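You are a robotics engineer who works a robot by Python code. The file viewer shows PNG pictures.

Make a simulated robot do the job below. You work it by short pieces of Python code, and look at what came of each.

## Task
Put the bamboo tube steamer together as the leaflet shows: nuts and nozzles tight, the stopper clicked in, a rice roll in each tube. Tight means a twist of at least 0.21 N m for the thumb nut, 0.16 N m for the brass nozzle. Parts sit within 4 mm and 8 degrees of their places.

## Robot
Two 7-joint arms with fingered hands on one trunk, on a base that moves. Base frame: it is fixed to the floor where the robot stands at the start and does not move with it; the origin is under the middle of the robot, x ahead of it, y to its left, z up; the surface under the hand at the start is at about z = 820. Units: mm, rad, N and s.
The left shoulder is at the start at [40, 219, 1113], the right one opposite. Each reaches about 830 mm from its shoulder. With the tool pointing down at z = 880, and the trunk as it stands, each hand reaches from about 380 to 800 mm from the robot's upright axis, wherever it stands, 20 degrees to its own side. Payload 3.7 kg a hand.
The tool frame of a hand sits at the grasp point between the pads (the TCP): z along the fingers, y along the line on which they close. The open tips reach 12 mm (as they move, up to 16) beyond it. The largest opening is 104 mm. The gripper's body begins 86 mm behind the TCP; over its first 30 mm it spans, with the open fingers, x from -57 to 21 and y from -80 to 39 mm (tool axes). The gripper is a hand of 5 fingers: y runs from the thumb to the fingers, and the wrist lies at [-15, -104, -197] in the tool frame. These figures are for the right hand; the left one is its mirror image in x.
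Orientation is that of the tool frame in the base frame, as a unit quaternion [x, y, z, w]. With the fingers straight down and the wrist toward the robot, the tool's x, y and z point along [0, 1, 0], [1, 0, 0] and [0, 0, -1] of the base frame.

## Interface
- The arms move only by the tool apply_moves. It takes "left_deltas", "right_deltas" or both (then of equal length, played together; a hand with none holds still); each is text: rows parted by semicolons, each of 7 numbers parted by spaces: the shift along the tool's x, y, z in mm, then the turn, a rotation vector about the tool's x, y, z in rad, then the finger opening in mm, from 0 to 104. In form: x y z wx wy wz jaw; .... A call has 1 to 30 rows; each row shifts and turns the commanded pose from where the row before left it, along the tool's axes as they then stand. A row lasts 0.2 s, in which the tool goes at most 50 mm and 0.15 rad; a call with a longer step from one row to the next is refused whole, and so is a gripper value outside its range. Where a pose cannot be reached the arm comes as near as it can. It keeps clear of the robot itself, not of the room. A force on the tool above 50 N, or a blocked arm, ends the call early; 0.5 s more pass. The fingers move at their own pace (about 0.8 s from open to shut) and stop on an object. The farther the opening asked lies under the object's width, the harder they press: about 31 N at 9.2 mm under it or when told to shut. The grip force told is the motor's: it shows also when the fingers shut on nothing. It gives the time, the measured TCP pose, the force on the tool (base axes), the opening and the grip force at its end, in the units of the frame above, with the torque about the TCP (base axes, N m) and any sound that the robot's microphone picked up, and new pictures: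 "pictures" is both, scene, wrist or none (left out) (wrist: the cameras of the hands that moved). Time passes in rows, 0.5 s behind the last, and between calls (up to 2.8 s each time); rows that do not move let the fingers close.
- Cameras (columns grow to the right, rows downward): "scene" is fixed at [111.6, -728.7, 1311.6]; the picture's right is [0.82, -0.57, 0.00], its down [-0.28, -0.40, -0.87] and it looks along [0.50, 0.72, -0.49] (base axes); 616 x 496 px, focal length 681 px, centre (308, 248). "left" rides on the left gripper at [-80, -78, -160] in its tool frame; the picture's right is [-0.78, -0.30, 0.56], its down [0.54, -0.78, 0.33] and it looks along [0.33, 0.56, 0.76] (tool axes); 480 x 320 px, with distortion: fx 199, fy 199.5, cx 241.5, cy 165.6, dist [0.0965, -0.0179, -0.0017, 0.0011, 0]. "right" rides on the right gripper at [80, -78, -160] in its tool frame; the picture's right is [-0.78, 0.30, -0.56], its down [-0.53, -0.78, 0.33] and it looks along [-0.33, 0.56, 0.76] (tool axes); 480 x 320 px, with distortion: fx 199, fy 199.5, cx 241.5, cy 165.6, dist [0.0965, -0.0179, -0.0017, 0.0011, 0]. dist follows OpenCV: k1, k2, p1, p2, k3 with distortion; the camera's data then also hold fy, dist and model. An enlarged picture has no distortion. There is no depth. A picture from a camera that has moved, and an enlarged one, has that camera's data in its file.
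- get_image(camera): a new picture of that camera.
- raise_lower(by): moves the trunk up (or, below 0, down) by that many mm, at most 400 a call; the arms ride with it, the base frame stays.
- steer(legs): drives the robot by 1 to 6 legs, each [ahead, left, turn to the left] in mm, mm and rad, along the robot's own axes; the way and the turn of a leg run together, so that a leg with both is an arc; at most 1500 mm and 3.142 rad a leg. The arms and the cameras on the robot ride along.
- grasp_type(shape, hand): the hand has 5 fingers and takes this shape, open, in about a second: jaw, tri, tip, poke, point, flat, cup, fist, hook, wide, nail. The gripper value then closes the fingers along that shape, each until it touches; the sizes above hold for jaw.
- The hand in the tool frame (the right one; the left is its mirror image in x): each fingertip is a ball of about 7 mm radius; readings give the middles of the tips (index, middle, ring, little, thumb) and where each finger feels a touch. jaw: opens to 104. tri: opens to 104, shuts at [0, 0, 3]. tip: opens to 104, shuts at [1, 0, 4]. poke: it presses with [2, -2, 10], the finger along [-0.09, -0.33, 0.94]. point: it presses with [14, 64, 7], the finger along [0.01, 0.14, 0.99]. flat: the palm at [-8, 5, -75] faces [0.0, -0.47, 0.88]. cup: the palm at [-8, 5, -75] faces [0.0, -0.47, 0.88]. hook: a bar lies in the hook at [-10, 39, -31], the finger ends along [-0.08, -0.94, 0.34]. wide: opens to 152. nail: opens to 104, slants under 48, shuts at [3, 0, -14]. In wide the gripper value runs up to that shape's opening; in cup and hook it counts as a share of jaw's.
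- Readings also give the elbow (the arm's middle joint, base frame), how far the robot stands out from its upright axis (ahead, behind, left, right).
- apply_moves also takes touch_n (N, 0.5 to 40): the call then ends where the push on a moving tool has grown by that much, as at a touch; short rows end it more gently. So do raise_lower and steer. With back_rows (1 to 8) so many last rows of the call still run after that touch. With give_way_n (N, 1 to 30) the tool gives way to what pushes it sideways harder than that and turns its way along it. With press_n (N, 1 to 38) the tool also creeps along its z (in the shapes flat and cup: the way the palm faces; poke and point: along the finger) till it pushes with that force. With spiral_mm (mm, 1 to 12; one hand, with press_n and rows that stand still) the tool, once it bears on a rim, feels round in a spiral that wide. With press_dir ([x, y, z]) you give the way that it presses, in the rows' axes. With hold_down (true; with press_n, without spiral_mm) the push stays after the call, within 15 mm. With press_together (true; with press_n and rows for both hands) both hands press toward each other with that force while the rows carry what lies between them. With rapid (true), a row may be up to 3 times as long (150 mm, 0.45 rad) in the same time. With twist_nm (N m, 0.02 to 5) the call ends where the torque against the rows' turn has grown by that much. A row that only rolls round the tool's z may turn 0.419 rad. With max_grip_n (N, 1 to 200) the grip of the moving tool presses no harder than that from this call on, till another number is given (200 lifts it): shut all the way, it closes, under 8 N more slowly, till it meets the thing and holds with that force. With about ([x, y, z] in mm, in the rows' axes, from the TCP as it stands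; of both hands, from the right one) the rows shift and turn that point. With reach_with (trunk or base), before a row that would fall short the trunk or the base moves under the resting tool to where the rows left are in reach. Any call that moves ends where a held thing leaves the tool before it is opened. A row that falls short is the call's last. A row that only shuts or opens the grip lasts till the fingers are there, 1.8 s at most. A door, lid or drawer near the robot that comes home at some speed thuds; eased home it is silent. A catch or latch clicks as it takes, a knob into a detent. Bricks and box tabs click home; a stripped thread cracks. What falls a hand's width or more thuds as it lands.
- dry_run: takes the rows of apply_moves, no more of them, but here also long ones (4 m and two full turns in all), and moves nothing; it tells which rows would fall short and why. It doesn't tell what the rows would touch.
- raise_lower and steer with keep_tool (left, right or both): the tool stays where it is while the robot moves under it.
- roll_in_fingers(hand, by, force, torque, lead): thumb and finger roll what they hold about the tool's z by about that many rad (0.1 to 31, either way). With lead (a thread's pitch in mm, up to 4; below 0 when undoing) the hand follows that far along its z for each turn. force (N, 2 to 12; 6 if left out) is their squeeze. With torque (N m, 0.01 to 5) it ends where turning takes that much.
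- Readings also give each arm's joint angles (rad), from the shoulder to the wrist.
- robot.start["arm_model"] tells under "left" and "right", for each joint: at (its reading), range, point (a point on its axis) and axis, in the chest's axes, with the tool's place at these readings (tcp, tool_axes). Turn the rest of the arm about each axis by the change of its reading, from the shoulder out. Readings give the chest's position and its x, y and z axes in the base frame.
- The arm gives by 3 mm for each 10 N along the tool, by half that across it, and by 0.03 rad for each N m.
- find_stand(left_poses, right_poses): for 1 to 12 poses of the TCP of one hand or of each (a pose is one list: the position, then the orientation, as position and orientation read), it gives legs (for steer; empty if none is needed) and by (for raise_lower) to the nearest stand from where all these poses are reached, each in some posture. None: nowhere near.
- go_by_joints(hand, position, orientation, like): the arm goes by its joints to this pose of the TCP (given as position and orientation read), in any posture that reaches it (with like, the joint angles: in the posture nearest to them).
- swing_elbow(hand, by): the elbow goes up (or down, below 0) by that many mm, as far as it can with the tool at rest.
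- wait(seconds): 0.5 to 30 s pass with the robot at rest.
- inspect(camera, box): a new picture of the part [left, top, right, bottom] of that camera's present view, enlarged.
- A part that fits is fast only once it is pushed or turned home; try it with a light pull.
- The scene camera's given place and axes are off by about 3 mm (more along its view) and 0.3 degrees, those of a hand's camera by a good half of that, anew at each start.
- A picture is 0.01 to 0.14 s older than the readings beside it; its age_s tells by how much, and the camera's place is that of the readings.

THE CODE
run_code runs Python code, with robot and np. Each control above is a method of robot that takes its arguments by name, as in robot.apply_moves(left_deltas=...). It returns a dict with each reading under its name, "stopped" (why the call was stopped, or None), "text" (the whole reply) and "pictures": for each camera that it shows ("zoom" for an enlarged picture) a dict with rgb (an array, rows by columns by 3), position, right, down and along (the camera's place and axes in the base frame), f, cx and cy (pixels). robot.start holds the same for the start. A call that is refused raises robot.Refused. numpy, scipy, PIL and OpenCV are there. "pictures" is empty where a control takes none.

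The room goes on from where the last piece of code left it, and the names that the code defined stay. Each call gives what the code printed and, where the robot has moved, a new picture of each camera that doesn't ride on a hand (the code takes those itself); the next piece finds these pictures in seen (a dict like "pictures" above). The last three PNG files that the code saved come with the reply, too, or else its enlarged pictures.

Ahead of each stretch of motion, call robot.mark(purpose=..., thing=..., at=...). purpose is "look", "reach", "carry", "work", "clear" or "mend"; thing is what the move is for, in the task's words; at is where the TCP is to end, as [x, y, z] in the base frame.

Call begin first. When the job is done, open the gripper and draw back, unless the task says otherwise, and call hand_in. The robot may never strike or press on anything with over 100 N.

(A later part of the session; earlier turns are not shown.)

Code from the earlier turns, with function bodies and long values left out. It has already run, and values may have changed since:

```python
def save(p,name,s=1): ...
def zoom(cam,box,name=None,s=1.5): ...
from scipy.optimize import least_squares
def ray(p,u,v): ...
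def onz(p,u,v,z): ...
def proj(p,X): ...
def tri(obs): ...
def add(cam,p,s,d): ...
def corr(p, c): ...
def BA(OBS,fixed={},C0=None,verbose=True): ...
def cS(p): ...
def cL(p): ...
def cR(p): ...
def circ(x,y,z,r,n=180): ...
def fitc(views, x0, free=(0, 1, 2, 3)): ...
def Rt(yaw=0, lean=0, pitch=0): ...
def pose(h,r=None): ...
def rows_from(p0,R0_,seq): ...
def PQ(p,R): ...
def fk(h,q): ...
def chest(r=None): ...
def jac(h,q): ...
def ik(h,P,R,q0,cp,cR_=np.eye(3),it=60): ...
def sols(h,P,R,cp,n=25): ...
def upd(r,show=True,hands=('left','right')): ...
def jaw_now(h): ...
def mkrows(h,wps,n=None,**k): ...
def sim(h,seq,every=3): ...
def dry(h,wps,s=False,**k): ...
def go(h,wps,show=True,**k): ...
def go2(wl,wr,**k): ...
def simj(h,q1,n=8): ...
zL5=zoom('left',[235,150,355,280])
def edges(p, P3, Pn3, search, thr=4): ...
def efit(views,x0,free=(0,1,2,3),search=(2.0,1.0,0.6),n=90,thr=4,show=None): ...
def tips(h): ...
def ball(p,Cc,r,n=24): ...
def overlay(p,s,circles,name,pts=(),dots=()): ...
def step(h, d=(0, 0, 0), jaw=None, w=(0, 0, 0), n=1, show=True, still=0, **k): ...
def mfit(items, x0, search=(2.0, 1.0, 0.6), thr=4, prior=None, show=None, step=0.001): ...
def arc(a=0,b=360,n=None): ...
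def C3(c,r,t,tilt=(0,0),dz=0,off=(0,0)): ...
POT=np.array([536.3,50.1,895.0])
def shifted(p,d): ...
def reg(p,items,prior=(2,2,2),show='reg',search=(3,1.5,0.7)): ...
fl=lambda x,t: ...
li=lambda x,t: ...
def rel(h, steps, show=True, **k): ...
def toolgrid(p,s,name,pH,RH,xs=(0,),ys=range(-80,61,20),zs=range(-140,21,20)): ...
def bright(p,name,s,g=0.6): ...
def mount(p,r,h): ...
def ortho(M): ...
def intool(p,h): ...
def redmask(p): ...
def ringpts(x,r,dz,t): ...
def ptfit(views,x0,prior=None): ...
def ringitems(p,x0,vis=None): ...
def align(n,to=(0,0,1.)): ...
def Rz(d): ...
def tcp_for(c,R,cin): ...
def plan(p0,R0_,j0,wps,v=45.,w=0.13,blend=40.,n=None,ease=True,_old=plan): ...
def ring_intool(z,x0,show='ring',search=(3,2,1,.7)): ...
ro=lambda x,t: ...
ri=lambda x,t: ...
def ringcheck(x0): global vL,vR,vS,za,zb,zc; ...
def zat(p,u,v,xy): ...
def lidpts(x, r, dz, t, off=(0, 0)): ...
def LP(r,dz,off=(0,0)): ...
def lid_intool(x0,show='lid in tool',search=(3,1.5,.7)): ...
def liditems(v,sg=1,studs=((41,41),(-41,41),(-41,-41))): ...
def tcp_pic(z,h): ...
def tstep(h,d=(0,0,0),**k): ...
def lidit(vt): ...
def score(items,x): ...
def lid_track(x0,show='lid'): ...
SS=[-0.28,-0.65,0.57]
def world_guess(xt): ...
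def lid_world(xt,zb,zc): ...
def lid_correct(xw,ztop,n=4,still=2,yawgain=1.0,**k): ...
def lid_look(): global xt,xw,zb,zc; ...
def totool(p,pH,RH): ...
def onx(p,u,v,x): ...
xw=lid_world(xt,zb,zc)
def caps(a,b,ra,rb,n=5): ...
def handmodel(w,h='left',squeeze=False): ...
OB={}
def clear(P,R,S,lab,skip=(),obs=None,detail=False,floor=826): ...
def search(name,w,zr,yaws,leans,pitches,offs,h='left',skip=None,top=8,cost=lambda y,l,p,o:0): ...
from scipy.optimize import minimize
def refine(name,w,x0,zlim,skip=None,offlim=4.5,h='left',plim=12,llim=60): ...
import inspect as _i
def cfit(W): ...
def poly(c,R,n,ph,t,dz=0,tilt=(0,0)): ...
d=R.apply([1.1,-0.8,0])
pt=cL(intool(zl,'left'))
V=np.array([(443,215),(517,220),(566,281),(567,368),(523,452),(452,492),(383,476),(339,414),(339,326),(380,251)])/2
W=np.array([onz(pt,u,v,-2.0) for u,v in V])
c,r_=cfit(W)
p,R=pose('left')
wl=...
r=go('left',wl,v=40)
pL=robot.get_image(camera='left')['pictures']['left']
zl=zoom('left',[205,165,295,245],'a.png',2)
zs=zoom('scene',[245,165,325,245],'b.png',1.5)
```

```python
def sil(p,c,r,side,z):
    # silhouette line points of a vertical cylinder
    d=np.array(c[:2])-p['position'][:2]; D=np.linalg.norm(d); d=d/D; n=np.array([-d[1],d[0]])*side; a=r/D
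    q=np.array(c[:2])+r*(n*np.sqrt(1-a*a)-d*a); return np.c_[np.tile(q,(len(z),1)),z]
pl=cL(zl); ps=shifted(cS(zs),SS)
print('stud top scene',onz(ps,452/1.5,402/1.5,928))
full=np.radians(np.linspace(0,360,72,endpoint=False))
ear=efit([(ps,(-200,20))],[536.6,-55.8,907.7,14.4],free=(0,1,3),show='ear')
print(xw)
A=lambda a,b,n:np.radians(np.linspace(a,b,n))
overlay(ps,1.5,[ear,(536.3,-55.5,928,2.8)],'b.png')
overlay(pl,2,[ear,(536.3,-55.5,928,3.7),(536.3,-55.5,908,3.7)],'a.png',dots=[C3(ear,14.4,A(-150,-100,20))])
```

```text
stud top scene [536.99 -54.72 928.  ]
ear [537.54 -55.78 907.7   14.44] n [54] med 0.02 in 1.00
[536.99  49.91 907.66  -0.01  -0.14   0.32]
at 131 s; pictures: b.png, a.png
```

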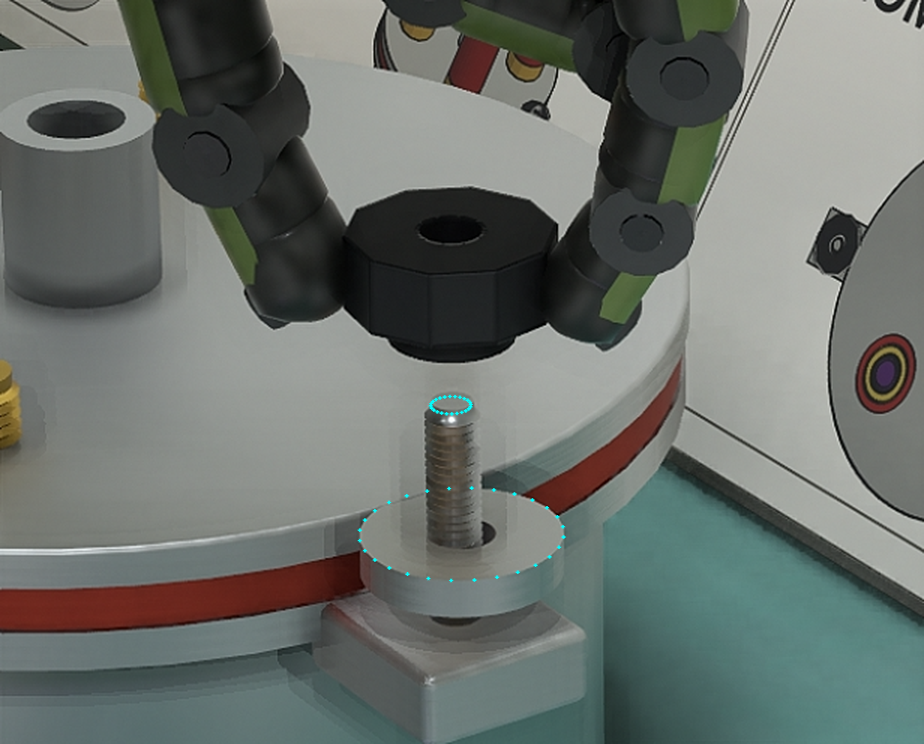

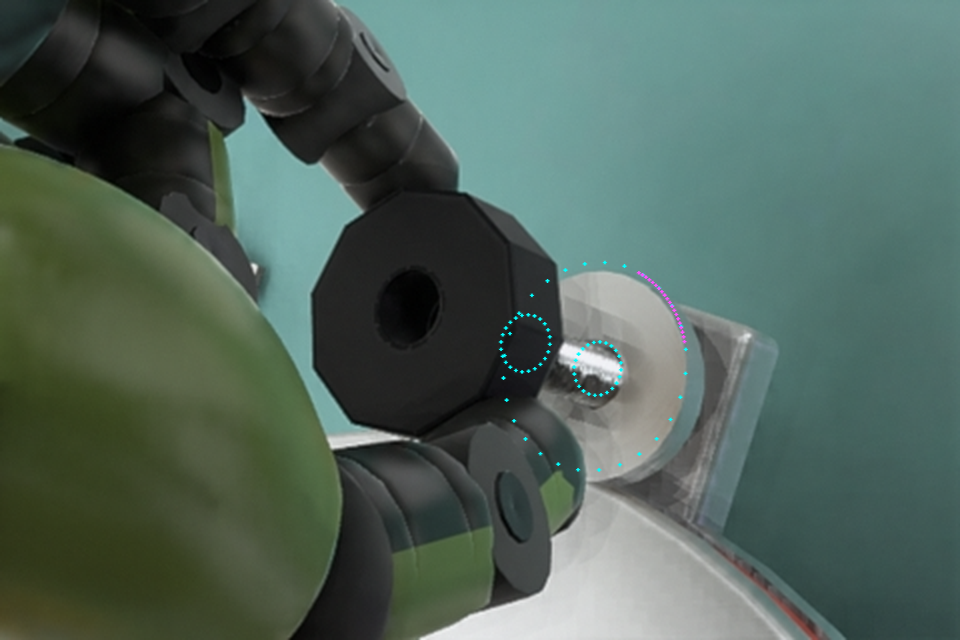

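```python
pl2=reg(pl,[(lambda x,t:C3(ear,14.44,t),A(-230,-20,50))],prior=(1.5,1.5,1))
Vl=np.array([(399,192),(466,196),(510,245),(513,322),(477,397),(417,437),(352,424),(314,370),(312,292),(346,228)])/2
Xh,e=tri([(pl2,409/2,308/2),(ps,450/1.5,229/1.5)]); print('hole',Xh,e)
W=np.array([onz(pl2,u,v,Xh[2]) for u,v in Vl]); c,r_=cfit(W); an=np.degrees(np.arctan2(W[:,1]-c[1],W[:,0]-c[0])); print(c,r_,an%36)
def nutv(x,k,dz=0):
    t=np.radians(x[5]+36*np.array(k)); return C3(x[:3],x[6],t,x[3:5],dz)
ks=np.round((an-np.median(an%36))/36)
fitL=lambda x:(proj(pl2,nutv(x,ks))-Vl).ravel()
x0=np.r_[Xh,0,0,np.median(an%36),14.9]
mid=lambda x,t,dz:poly(x[:3],x[6],10,np.radians(x[5]),t,dz,x[3:5])
Vs=np.array([(414,189),(478,187),(531,199),(558,223),(547,252),(499,272),(430,275),(372,262),(343,237),(358,209)])/1.5
Ps=proj(ps,nutv(x0,range(10))); kk=[np.linalg.norm(Ps-v,axis=1).argmin() for v in Vs]; print(kk)
s=least_squares(lambda x:np.r_[fitL(x)*0.27,(proj(ps,nutv(x,kk))-Vs).ravel()*0.2],x0); xn=s.x; print(xn,np.abs(s.fun).max())
bot=C3(xn[:3],0,np.array([0.]),xn[3:5],-17)[0]; print('bottom',bot)
overlay(pl2,2,[ear,(536.5,-55.2,908,3.9),(536.5,-55.2,918,3.9)],'a.png',dots=[nutv(xn,range(10)),nutv(xn,range(10),-11.3)])
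overlay(ps,1.5,[(536.5,-55.2,928,2.8),(536.5,-55.2,908,3.9),(*bot,9)],'b.png',dots=[nutv(xn,range(10)),nutv(xn,range(10),-11.3)])
```

```text
reg [ 0.94 -1.28 -0.84] [(44, 0.03)]
hole [536.29 -56.18 955.11] [0.05 0.05]
[536.4  -56.05] 14.673457500096035 [11.6   8.65  9.75 10.94  9.94 10.84  9.89 10.53  8.64  9.59]
[np.int64(2), np.int64(1), np.int64(0), np.int64(9), np.int64(8), np.int64(7), np.int64(6), np.int64(5), np.int64(4), np.int64(3)]
[536.72 -56.1  954.72   0.47  -0.13   9.85  14.75] 0.723594452870907
bottom [536.76 -55.96 937.72]
at 131 s; pictures: a.png, b.png
```

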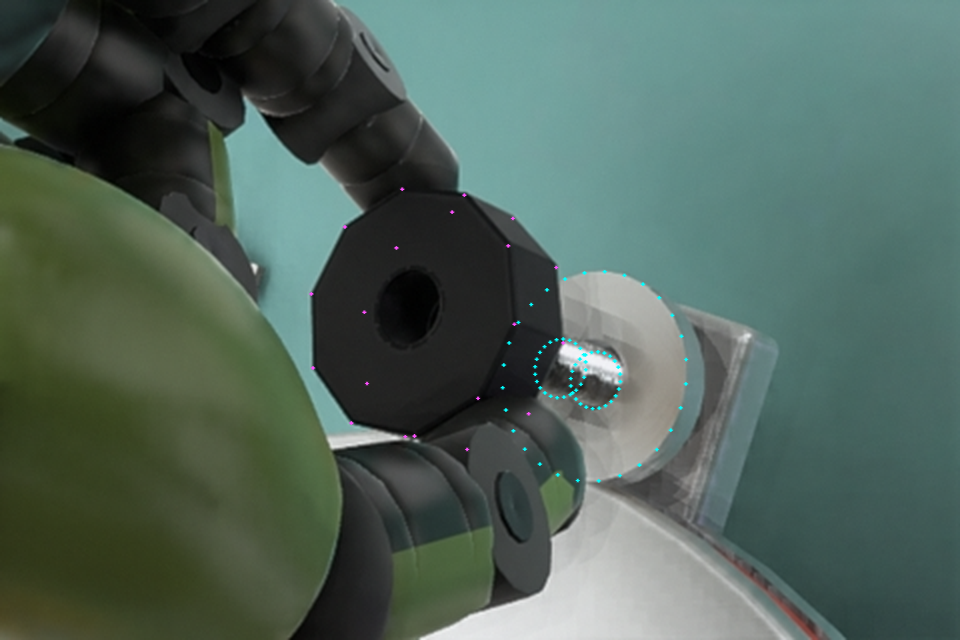

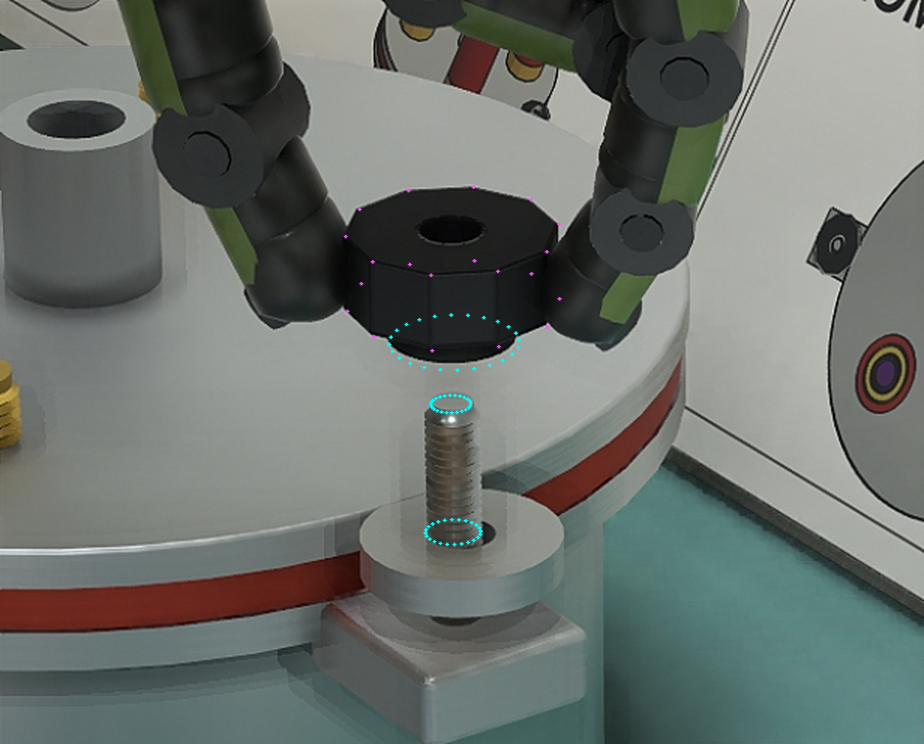

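```python
r=rel('left',[((0.2,0.8,-4),),((0,0,-4),)]+[((0,0,-1.5),)]*15,touch_n=2.0)
zs=zoom('scene',[245,175,325,255],'b.png',1.5)
zl=zoom('left',[205,165,295,245],'a.png',2)
```

```text
STOPPED: stopped in row 16 (left hand): the force on the tool changed by as much as was asked; the commanded pose now lies on the row's line, as far along as the tool got
left p [534.9 -54.7 925.3] yaw -45.2 z [ 0. -0. -1.] F [-0.8, 0.1, -1.8] T [-0.02, -0.03, -0.03] w 26.3 g 5.5 elb [410.2, 296.3, 1020.5] q [0.846, 0.394, -1.119, 2.089, 0.644, -1.431, 0.586]
  * left_touch : [[2.1, 15.2, 4.6], None, None, None, [0.8, -14.7, 2.6]]
  * left joints allow a turn about the tool's z of : [3.665, -0.873]
  * stopped in row 16 (left hand) : the force on the tool changed by as much as was asked; the commanded pose now lies on the row's line, as far along as the tool got
  t 134.6 chest [144.6, -25.2, 1212.3]
at 135 s; pictures: scene, b.png, a.png
```

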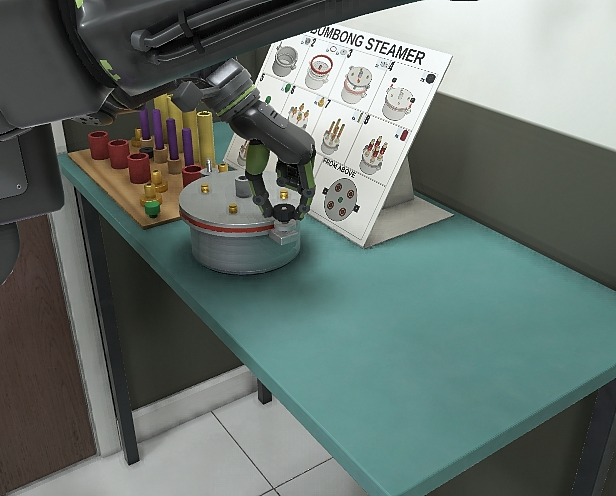

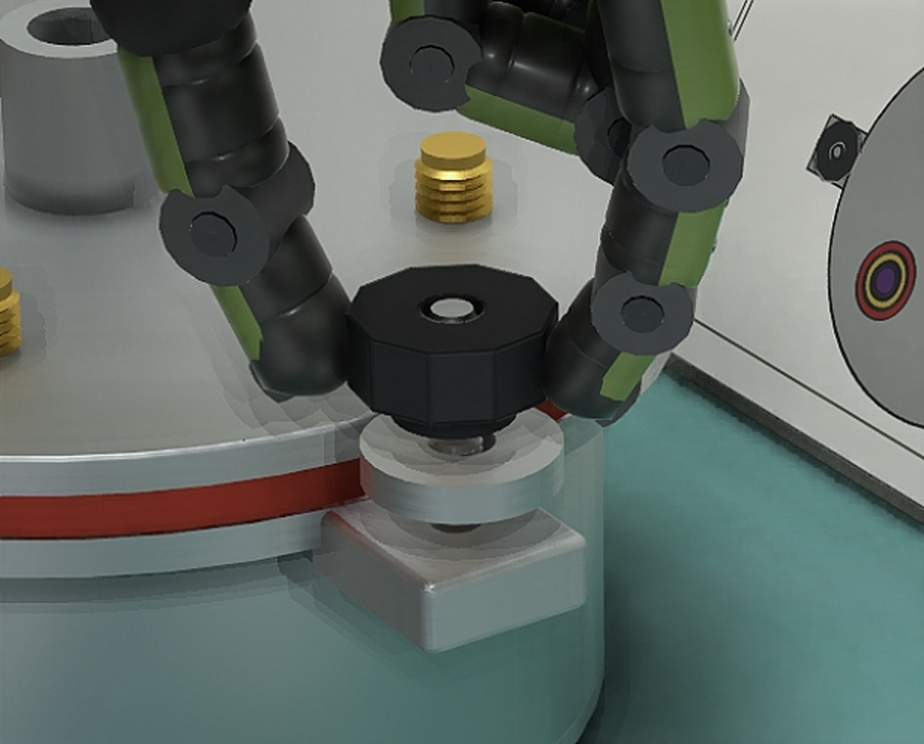

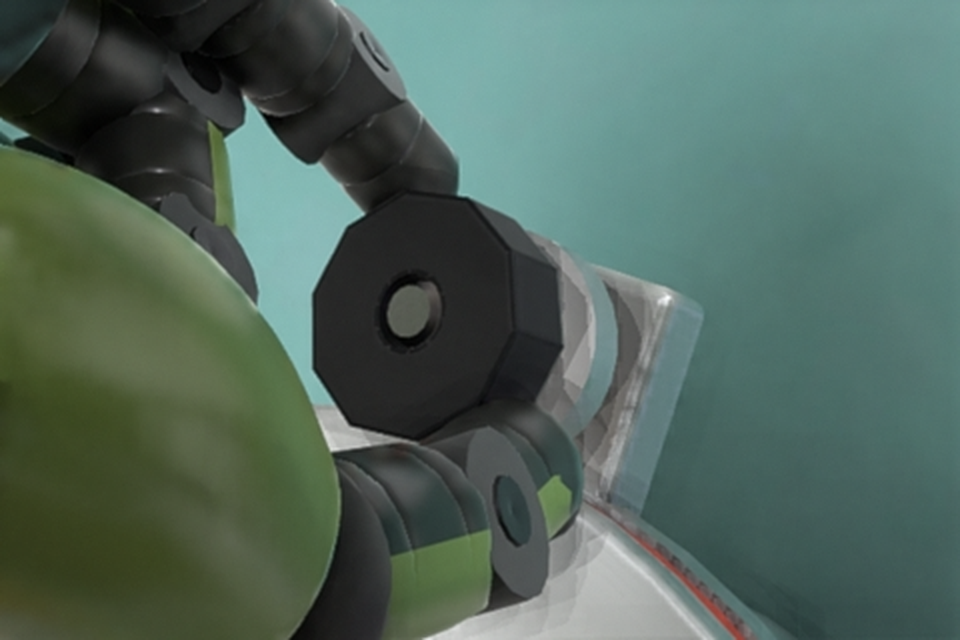

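```python
ps=shifted(cS(zs),SS); print('top',zat(ps,452/1.5,305/1.5,(536.7,-55.3)),'boss bottom front',zat(ps,455/1.5,439/1.5,np.array((536.7,-55.3))-8.7*np.array([.533,.846])))
robot.mark(purpose='work',thing='thumb nut',at=[535,-55,921])
r=robot.roll_in_fingers(hand='left',by=12.6,force=6,torque=0.3,lead=1.25); upd(r,hands=('left',)); print(r['text'][-600:])
zs=zoom('scene',[245,175,325,255],'b.png',1.5)
zl=zoom('left',[205,165,295,245],'a.png',2)
```

```text
top [536.65 -55.27 928.93] boss bottom front [532.08 -62.67 912.4 ]
left p [534.2 -53.9 923.9] yaw -45.1 z [ 0.  0. -1.] F [-0.5, -0.3, -0.2] T [0.0, 0.01, 0.0] w 35.3 g 0.1 elb [412.2, 300.9, 1018.1] q [0.841, 0.396, -1.122, 2.087, 0.641, -1.428, 0.586]
  * fingers rolled : 12.566
  * strokes : 21
  t 176.5 chest [144.5, -25.1, 1212.4]
0.03, -0.03]
right_gripper_width: 41.3
right_grasp_force: 0.1
right_shape: tip
right_fingertips: [[-0.2, 28.1, 3.3], [-8.3, -3.2, -47.2], [-24.8, -6.9, -55.9], [-37.4, -7.3, -60.9], [-0.3, -29.2, 4.2]]
right_joint angles: [1.885, 0.661, -1.091, 1.794, -1.676, 1.754, -2.288]
right_elbow: [427.6, -425.3, 1304.1]
trunk travel left (down, up): [-449.0, 22.0]
robot x, y, heading: [144.3, -24.5, -0.007]
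stands out: [510.0, 307.0, 394.0, 476.0]
chest position: [144.5, -25.1, 1212.4]
chest axes: [[1.0, -0.0014, -0.0024], [0.0014, 1.0, 0.0006], [0.0024, -0.0006, 1.0]]
fingers rolled: 12.566
strokes: 21
at 176 s; pictures: scene, b.png, a.png
```

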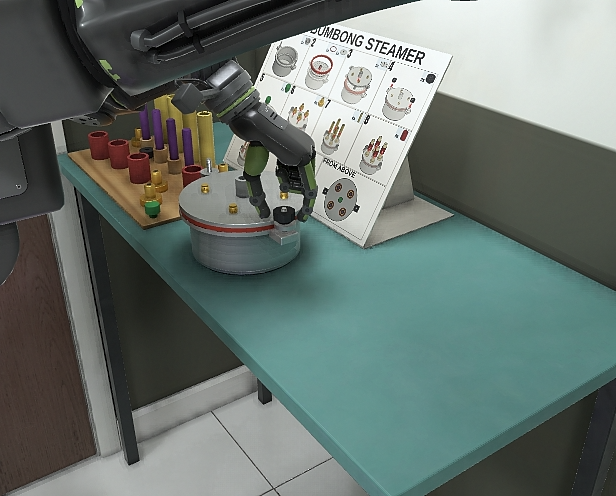

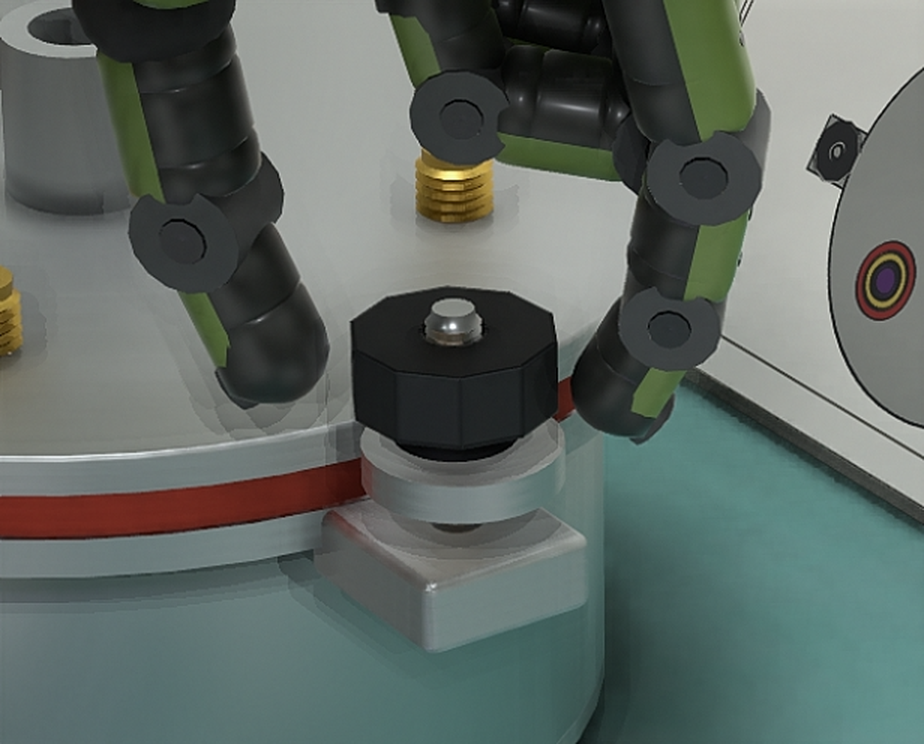

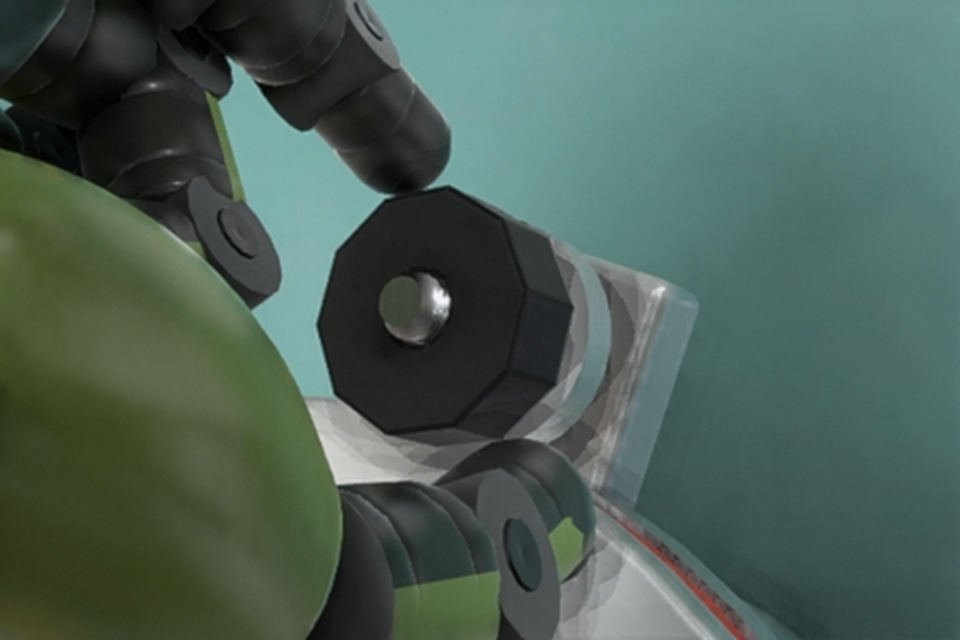

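```python
ps=shifted(cS(zs),SS); print('top',zat(ps,454/1.5,328/1.5,(536.7,-55.3)))
r=robot.roll_in_fingers(hand='left',by=12,force=8,torque=0.3,lead=1.5); upd(r,hands=('left',)); print(r['text'][-300:])
zs=zoom('scene',[245,175,325,255],'b.png',1.5)
zl=zoom('left',[205,165,295,245],'a.png',2)
```

```text
top [536.84 -55.39 925.36]
left p [535.8 -53.9 921.8] yaw -45.1 z [ 0.  0. -1.] F [0.4, 0.0, 1.1] T [-0.01, -0.03, -0.01] w 32.0 g 0.0 elb [410.4, 300.3, 1018.4] q [0.838, 0.398, -1.124, 2.084, 0.635, -1.421, 0.585]
  * left_mean force : [0.04, 0.28, -0.11]
  * right_mean force : [0.18, -0.09, 0.15]
  * fingers rolled : 12.2
  * strokes : 15
  t 208.9 chest [144.5, -25.2, 1212.4]
25.3, 1304.1]
trunk travel left (down, up): [-449.0, 22.0]
robot x, y, heading: [144.4, -24.5, -0.007]
stands out: [510.0, 307.0, 394.0, 476.0]
chest position: [144.5, -25.2, 1212.4]
chest axes: [[1.0, -0.0014, -0.0024], [0.0014, 1.0, 0.0006], [0.0024, -0.0006, 1.0]]
fingers rolled: 12.2
strokes: 15
at 209 s; pictures: scene, b.png, a.png
```

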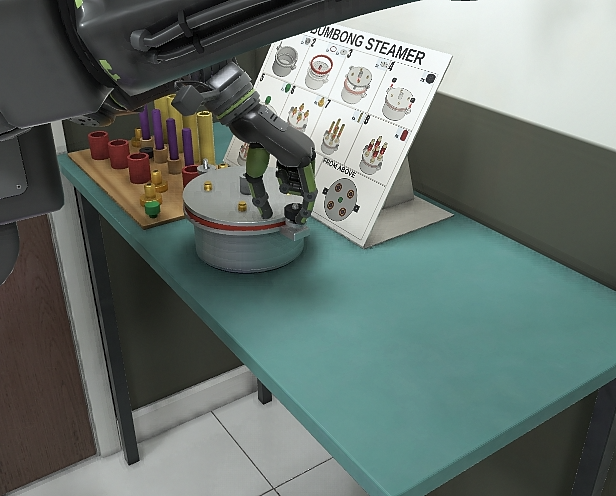

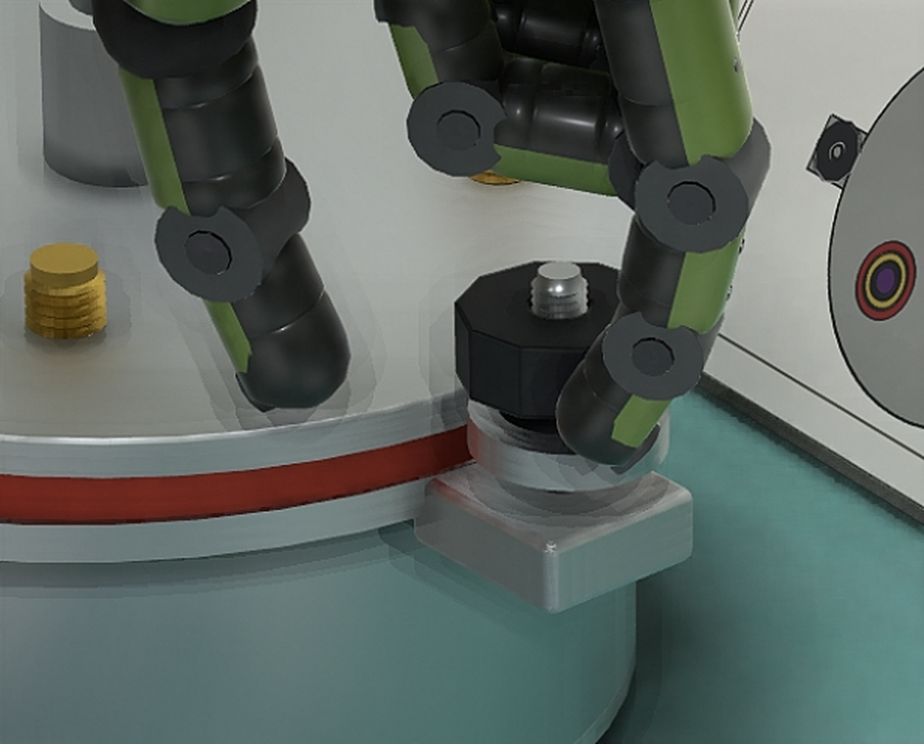

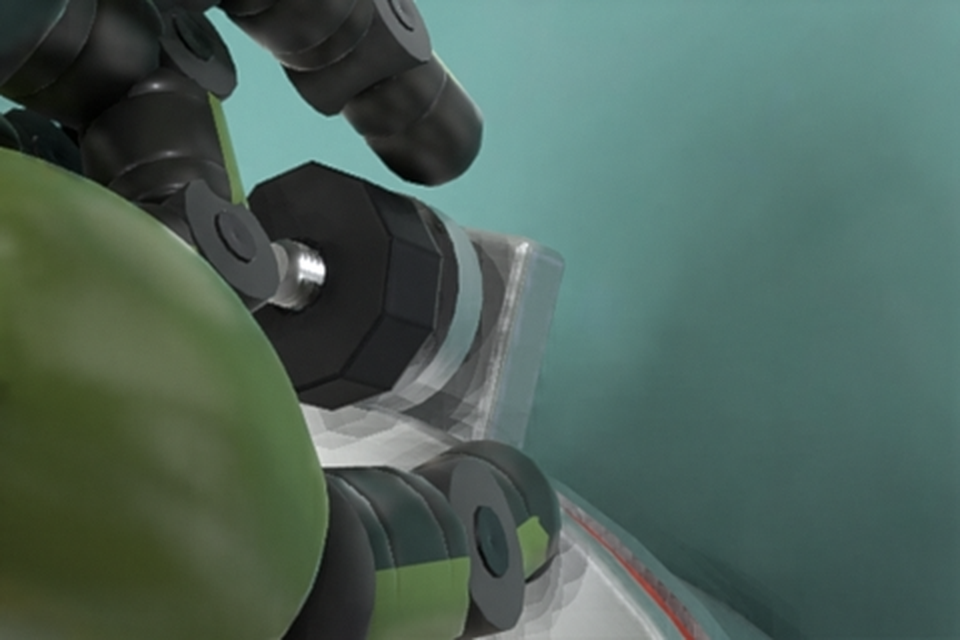

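```python
print(r['text'][:1500])
zs=zoom('scene',[170,145,330,285],'a.png',1.6)
pL=robot.get_image(camera='left')['pictures']['left']; save(pL,'b.png',2)
pR=robot.get_image(camera='right')['pictures']['right']; save(pR,'c.png',2)
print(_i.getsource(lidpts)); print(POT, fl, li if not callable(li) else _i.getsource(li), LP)
```

```text
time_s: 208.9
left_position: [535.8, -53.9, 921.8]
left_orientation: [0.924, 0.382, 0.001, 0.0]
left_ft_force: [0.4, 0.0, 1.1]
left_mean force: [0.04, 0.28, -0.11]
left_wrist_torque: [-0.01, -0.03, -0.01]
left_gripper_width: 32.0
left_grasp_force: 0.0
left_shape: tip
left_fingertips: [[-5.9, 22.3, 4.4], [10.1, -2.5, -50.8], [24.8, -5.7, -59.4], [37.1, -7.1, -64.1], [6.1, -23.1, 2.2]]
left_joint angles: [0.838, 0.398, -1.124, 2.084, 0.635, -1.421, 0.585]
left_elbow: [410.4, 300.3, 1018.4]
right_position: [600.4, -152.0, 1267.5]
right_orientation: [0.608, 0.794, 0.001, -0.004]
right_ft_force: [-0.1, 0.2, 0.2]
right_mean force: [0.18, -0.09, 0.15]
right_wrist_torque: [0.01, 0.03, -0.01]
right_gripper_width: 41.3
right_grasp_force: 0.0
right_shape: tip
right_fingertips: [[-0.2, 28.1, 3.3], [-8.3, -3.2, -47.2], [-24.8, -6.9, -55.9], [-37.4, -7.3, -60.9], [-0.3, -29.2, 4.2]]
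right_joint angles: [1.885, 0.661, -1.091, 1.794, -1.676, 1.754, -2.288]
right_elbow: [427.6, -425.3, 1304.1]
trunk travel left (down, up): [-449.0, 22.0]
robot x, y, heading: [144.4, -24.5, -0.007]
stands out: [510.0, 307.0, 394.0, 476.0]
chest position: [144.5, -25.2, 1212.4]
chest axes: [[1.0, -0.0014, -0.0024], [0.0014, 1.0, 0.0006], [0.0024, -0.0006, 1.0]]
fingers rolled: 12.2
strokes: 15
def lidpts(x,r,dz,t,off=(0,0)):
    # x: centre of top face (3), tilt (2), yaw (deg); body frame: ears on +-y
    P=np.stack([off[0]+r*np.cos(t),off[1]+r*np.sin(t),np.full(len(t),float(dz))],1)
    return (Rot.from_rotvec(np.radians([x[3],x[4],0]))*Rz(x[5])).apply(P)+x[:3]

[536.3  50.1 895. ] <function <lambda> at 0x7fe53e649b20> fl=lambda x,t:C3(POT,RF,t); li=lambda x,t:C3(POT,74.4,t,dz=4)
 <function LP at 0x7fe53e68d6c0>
at 209 s; pictures: a.png, b.png, c.png
```

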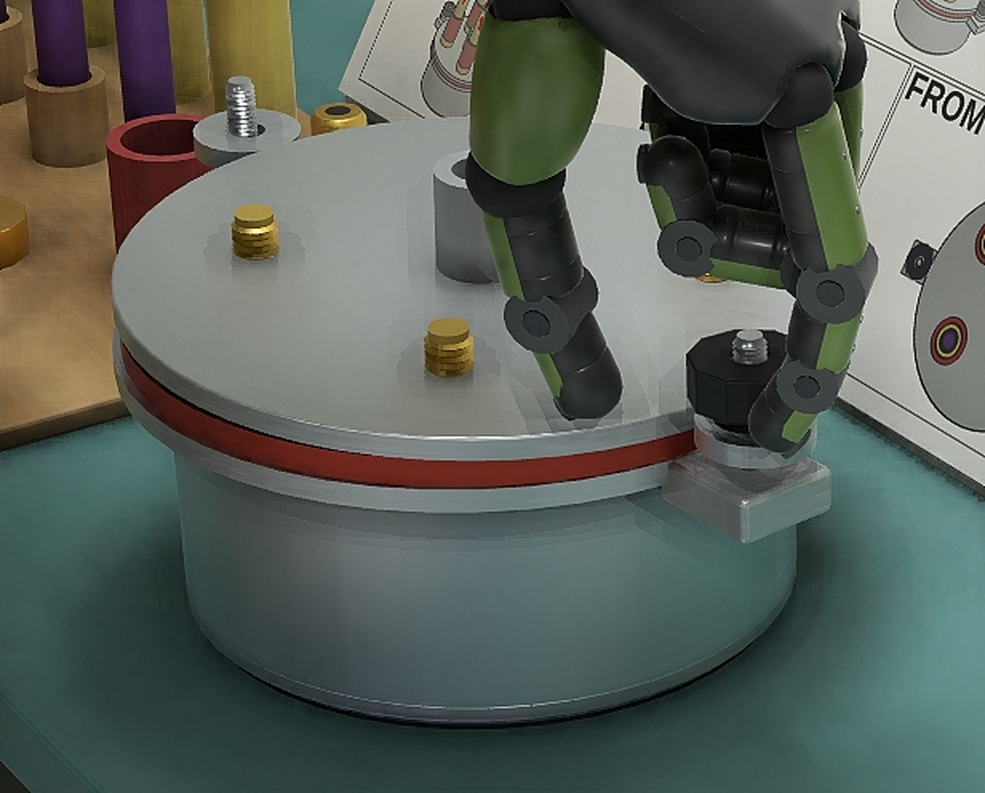

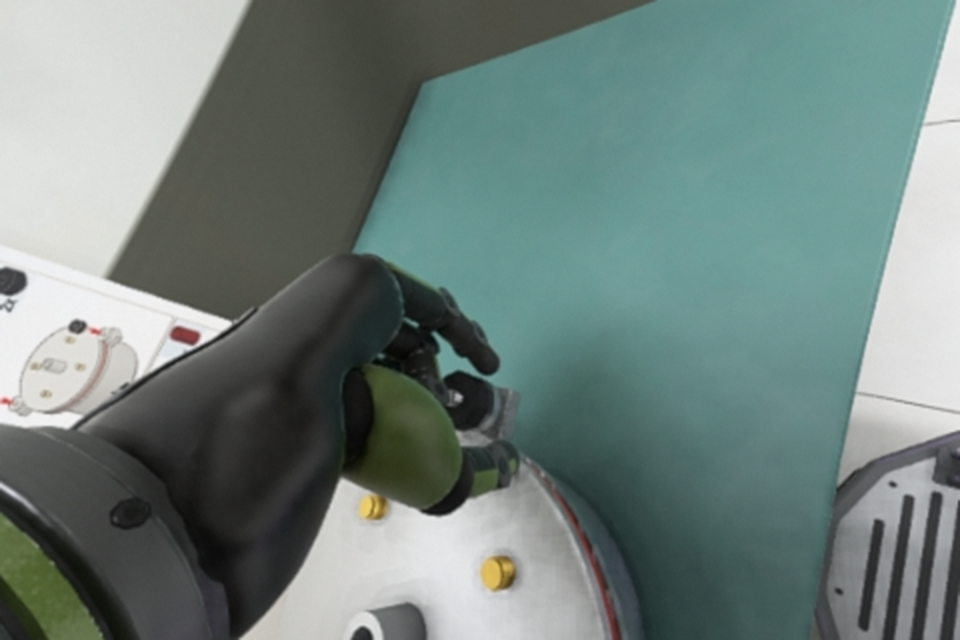

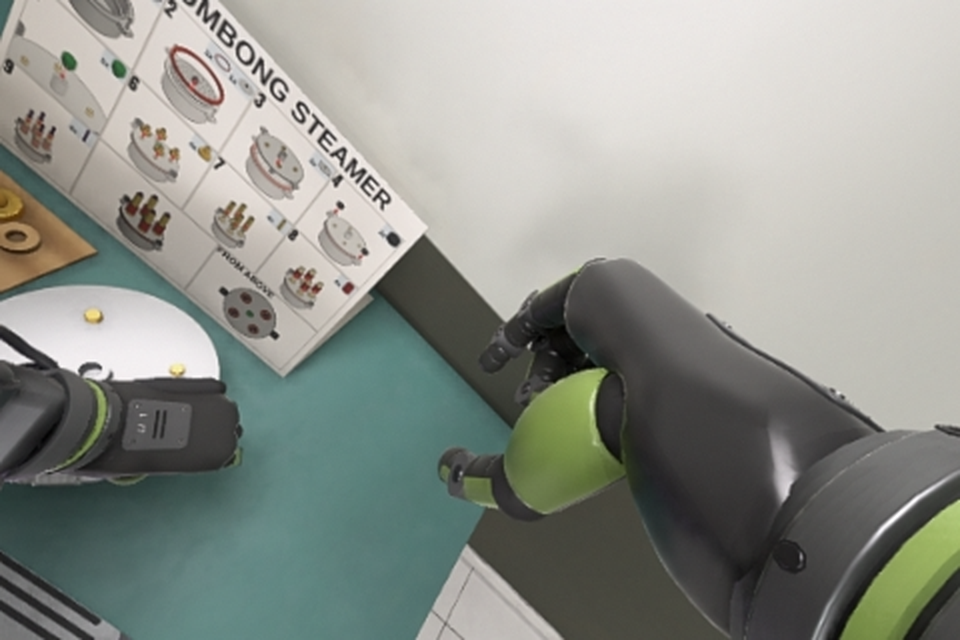

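```python
ps=shifted(cS(zs),SS)
B=onz(ps,750/1.6,334/1.6,928); A_=onz(ps,240/1.6,81/1.6,928); print('studs',A_,B,np.linalg.norm(A_-B),(A_+B)/2,np.degrees(np.arctan2(*(A_-B)[[0,1]]*[-1,1])))
yaw0=np.degrees(np.arctan2(*(A_-B)[[0,1]]*[-1,1]))
x0=np.r_[(A_+B)[:2]/2+[0.5,0],908.5,1.2,0,yaw0]
def LIT(p,rim=(150,262),parts=('rim','A','s')):
    it=[]
    it.append((p,lambda x,t:lidpts(x,92.6,0,t),A(*rim,50)))
    it.append((p,lambda x,t:lidpts(x,92.6,0,t),A(45,80,20)))
    it.append((p,lambda x,t:lidpts(x,92.6,0,t),A(110,150,20)))
    it.append((p,lambda x,t:lidpts(x,14.44,0,t,(0,105.8)),A(-20,200,30)))
    for o in ((-41,41),(-41,-41)): it.append((p,lambda x,t,o=o:lidpts(x,4.6,11.3,t,o),full[::3]))
    return it
xl=mfit(LIT(ps),x0,search=(3,2,1,0.6),show='lid')
overlay(ps,1.6,[],'a.png',dots=[lidpts(xl,92.6,0,full),lidpts(xl,14.44,0,full[::3],(0,105.8)),lidpts(xl,14.44,0,full[::3],(0,-105.8))]+[lidpts(xl,4.6,11.3,full[::6],o) for o in((-41,41),(-41,-41))]+[lidpts(xl,11.9,26.1,full[::3])])
for o in((0,105.8),(0,-105.8)): print(lidpts(xl,0,0,np.array([0.]),o))
print('nut top',zat(ps,750/1.6,356/1.6,B[:2]))
```

```text
studs [531.18 156.47 928.  ] [556.46 -52.25 928.  ] 210.24161388724724 [543.82  52.11 928.  ] 6.906600704026347
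lid [545.43  52.82 909.24   2.03   0.16   6.84] [(43, 0.13), (13, 0.04), (20, 0.05), (29, 0.04), (24, 0.14), (24, 0.17)]
[[532.84 157.8  912.99]]
[[558.03 -52.16 905.49]]
nut top [556.42 -52.22 922.35]
at 209 s; pictures: a.png
```

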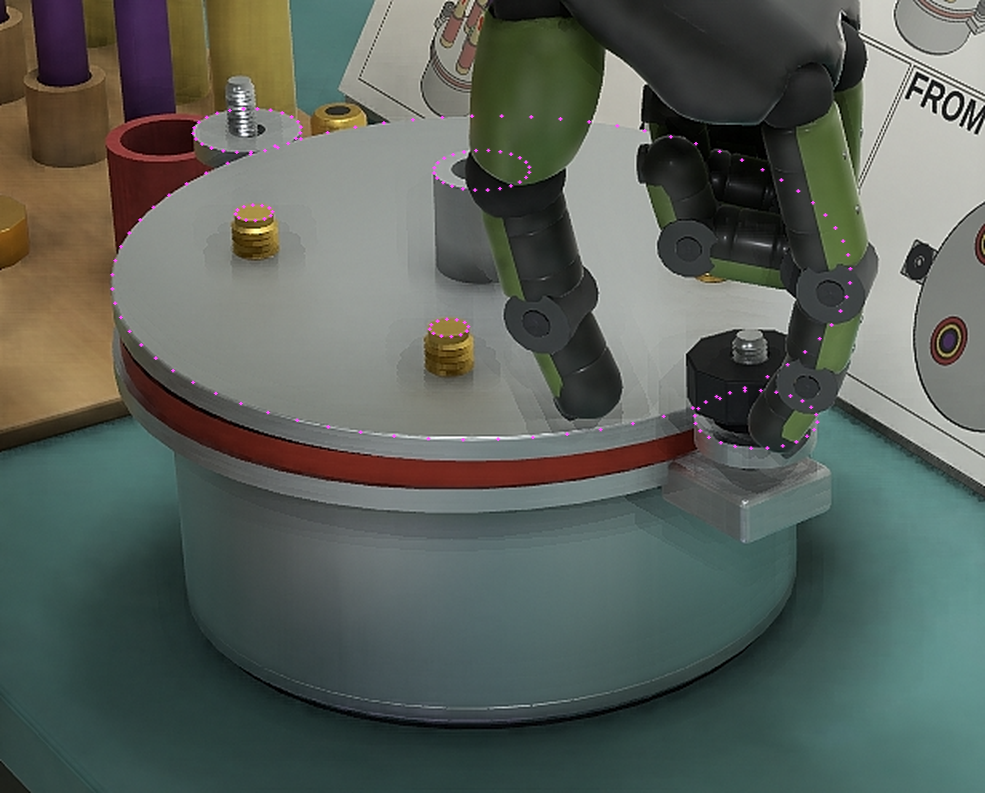

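```python
OB.pop('U1',None); OB['pot']=(545,52,93,913); OB['earA']=(531.2,156.5,16,928)
S,lab=handmodel(35); c=np.array(OB['U2'][:2])
def best_at(name,w,y,zlim,offlim=2.5,plim=10,llim=45,x0s=((0,0,0,838),),skip=None,h='left'):
    S,lab=handmodel(w,h); c=np.array(OB[name][:2]); skip=skip or (name,)
    def mk(x):
        R=Rt(y,x[0],x[1]); xh=R.apply([1,0,0]); xh[2]=0; xh/=np.linalg.norm(xh); return np.r_[c,x[3]]+xh*x[2]-R.apply([0,0,3.3]),R
    def f(x):
        P,R=mk(x); zb=[(R.apply([0,s*22,3.3])+P)[2] for s in(1,-1)]
        pen=max(0,max(zb)-zlim[1])+max(0,zlim[0]-min(zb))+max(0,abs(x[2])-offlim)+max(0,abs(x[1])-plim)+max(0,abs(x[0])-llim)
        return -clear(P,R,S,lab,skip)+3*pen
    bs=None
    for x0 in x0s:
        s=minimize(f,np.array(x0,float),method='Nelder-Mead',options=dict(initial_simplex=np.array(x0,float)+np.r_[np.zeros((1,4)),np.diag([8,4,1.5,1.5])],maxfev=300))
        if bs is None or s.fun<bs.fun: bs=s
    P,R=mk(bs.x); print(y,bs.x.round(1),P.round(1),clear(P,R,S,lab,skip,detail=True)); return P,R
for y in (140,146,152,158,164,170,180,190,200): best_at('U2',35,y,(834,841),x0s=((0,0,0,840),(15,0,0,840),(-15,0,0,840)))
print(zL5['position'])
```

```text
140 [  3.1   2.8  -2.5 839.9] [556.3 461.8 843.2] [('H3', 'thumb', -2.4), ('S3', 'ring', -2.4), ('R4', 'palm', -2.4), ('R3', 'thumb', 2.8)]
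146 [  2.1  -3.   -2.3 839.8] [556.2 461.5 843.1] [('R4', 'palm', -0.0), ('S3', 'ring', -0.0), ('R3', 'palm', -0.0), ('H3', 'thumb', -0.0)]
152 [  3.7  -2.4   0.3 840.1] [554.8 459.5 843.4] [('S3', 'ring', 0.6), ('T3', 'palm', 0.6), ('H3', 'thumb', 0.6), ('R4', 'palm', 0.6)]
158 [  2.6  -1.7  -2.5 840.3] [555.8 462.1 843.6] [('S3', 'middle', 0.2), ('R3', 'palm', 0.2), ('R4', 'palm', 0.3), ('T3', 'thumb', 1.3)]
164 [  4.   -0.9  -2.5 840.5] [555.5 462.3 843.8] [('S3', 'middle', -1.3), ('R3', 'little', -1.3), ('R4', 'palm', -1.3), ('T3', 'thumb', 1.4)]
170 [  5.9   0.7  -2.5 840.7] [555.1 462.4 844. ] [('S3', 'middle', -2.7), ('R3', 'little', -2.7), ('R4', 'palm', -2.7), ('T3', 'thumb', 3.7)]
180 [  6.5   2.8  -2.5 839.2] [554.5 462.5 842.5] [('S3', 'index', -4.4), ('R4', 'thumb', -4.4), ('R3', 'little', -4.4), ('floor', 'index', 7.0)]
190 [ 10.7  -2.9  -2.5 839.9] [554.3 462.7 843.1] [('R3', 'little', -7.6), ('R4', 'palm', -7.6), ('S3', 'index', -4.9), ('wall', 'cam', -2.8)]
200 [ -0.8   0.5   1.4 840.8] [555.2 458.3 844.1] [('R3', 'little', -8.3), ('S3', 'index', -6.8), ('R4', 'thumb', 1.3), ('T3', 'palm', 4.6)]
[ 418.9  319.8 1357.6]
at 209 s; pictures: none, as the robot has not moved
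```

```python
S,lab=handmodel(36); res=[]
def nutfree(c): return min(np.hypot(c[0]-o[0],c[1]-o[1])-o[2]-15 for n,o in OB.items() if n!='U2')
for x in range(520,552,3):
    for y in range(400,505,4):
        if nutfree((x,y))<2: continue
        b=max((clear(np.array([x,y,841.5]),Rt(yw),S,lab,('U2',)),yw) for yw in range(-70,125,5))
        res.append((b[0],x,y,b[1],np.hypot(x-554.7,y-459.6)))
res.sort(reverse=True)
for t in res[:14]: print(np.round(t,1),clear(np.array([t[1],t[2],841.5]),Rt(t[3]),S,lab,('U2',),detail=True))
print()
for t in [t for t in res if t[4]<22][:6]: print(np.round(t,1),clear(np.array([t[1],t[2],841.5]),Rt(t[3]),S,lab,('U2',),detail=True))
```

```text
[  4.5 538.  504.   80.   47.4] [('S4', 'little', 4.5), ('N4f', 'index', 4.6), ('R4', 'palm', 4.9), ('floor', 'thumb', 6.7)]
[  4.1 520.  404.    0.   65.5] [('R3', 'middle', 4.1), ('S3', 'ring', 5.4), ('floor', 'thumb', 6.7), ('H3', 'index', 7.3)]
[  3.8 520.  400.    0.   69. ] [('R3', 'ring', 3.8), ('S2', 'thumb', 6.4), ('floor', 'thumb', 6.7), ('S3', 'ring', 7.9)]
[  3.8 526.  504.   30.   52.9] [('N4f', 'index', 3.8), ('N4', 'index', 3.9), ('S4', 'thumb', 4.4), ('S3', 'thumb', 4.7)]
[  3.6 538.  500.   80.   43.7] [('R4', 'palm', 3.6), ('S4', 'little', 4.5), ('N4f', 'index', 5.6), ('floor', 'thumb', 6.7)]
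[  3.6 535.  500.   75.   44.9] [('S4', 'ring', 3.6), ('S3', 'thumb', 3.8), ('N4f', 'index', 6.3), ('R4', 'palm', 6.3)]
[  3.5 535.  504.   75.   48.6] [('S4', 'ring', 3.5), ('N4f', 'index', 5.4), ('S3', 'thumb', 5.8), ('floor', 'thumb', 6.7)]
[  3.2 523.  504.   30.   54.6] [('S4', 'thumb', 3.2), ('S3', 'thumb', 4.9), ('N4f', 'index', 5.6), ('N4', 'index', 5.9)]
[  3.  520.  500.   25.   53.3] [('S4', 'ring', 3.0), ('S3', 'thumb', 4.5), ('R4', 'index', 5.1), ('floor', 'thumb', 6.7)]
[  2.9 523.  500.   25.   51.4] [('R4', 'index', 2.9), ('S3', 'thumb', 3.9), ('S4', 'thumb', 4.1), ('H4', 'index', 5.5)]
[  2.8 538.  484.  120.   29.6] [('S3', 'ring', 2.8), ('S4', 'ring', 2.8), ('R4', 'palm', 3.3), ('floor', 'thumb', 6.7)]
[  2.8 538.  496.   85.   40. ] [('R4', 'palm', 2.8), ('S4', 'ring', 3.3), ('floor', 'thumb', 6.7), ('N4f', 'index', 8.8)]
[  2.6 538.  476.   95.   23.4] [('S3', 'ring', 2.6), ('R4', 'palm', 3.0), ('S4', 'ring', 3.2), ('R3', 'thumb', 5.9)]
[  2.4 532.  472.   80.   25.9] [('S3', 'thumb', 2.4), ('S4', 'ring', 2.7), ('R4', 'palm', 4.5), ('floor', 'thumb', 6.7)]

[  2.2 541.  444.   45.   20.8] [('R3', 'palm', 2.2), ('S3', 'ring', 2.7), ('H4', 'index', 2.8), ('R4', 'middle', 4.6)]
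[  1.7 538.  472.   90.   20.8] [('S3', 'ring', 1.7), ('R4', 'palm', 1.8), ('S4', 'ring', 5.7), ('R3', 'thumb', 6.4)]
[  1.1 535.  468.   80.   21.4] [('S3', 'ring', 1.1), ('R4', 'palm', 2.1), ('floor', 'thumb', 6.7), ('S4', 'little', 7.0)]
[  1.1 541.  476.  100.   21.4] [('R4', 'palm', 1.1), ('R3', 'thumb', 1.7), ('S3', 'ring', 2.8), ('H3', 'thumb', 5.3)]
[  1. 541. 448.  40.  18.] [('R4', 'middle', 1.0), ('H4', 'index', 1.1), ('S3', 'thumb', 2.0), ('R3', 'palm', 4.5)]
[  0.6 535.  464.   75.   20.2] [('R4', 'index', 0.6), ('S3', 'ring', 0.6), ('H4', 'index', 3.7), ('floor', 'thumb', 6.7)]
at 209 s; pictures: none, as the robot has not moved
```

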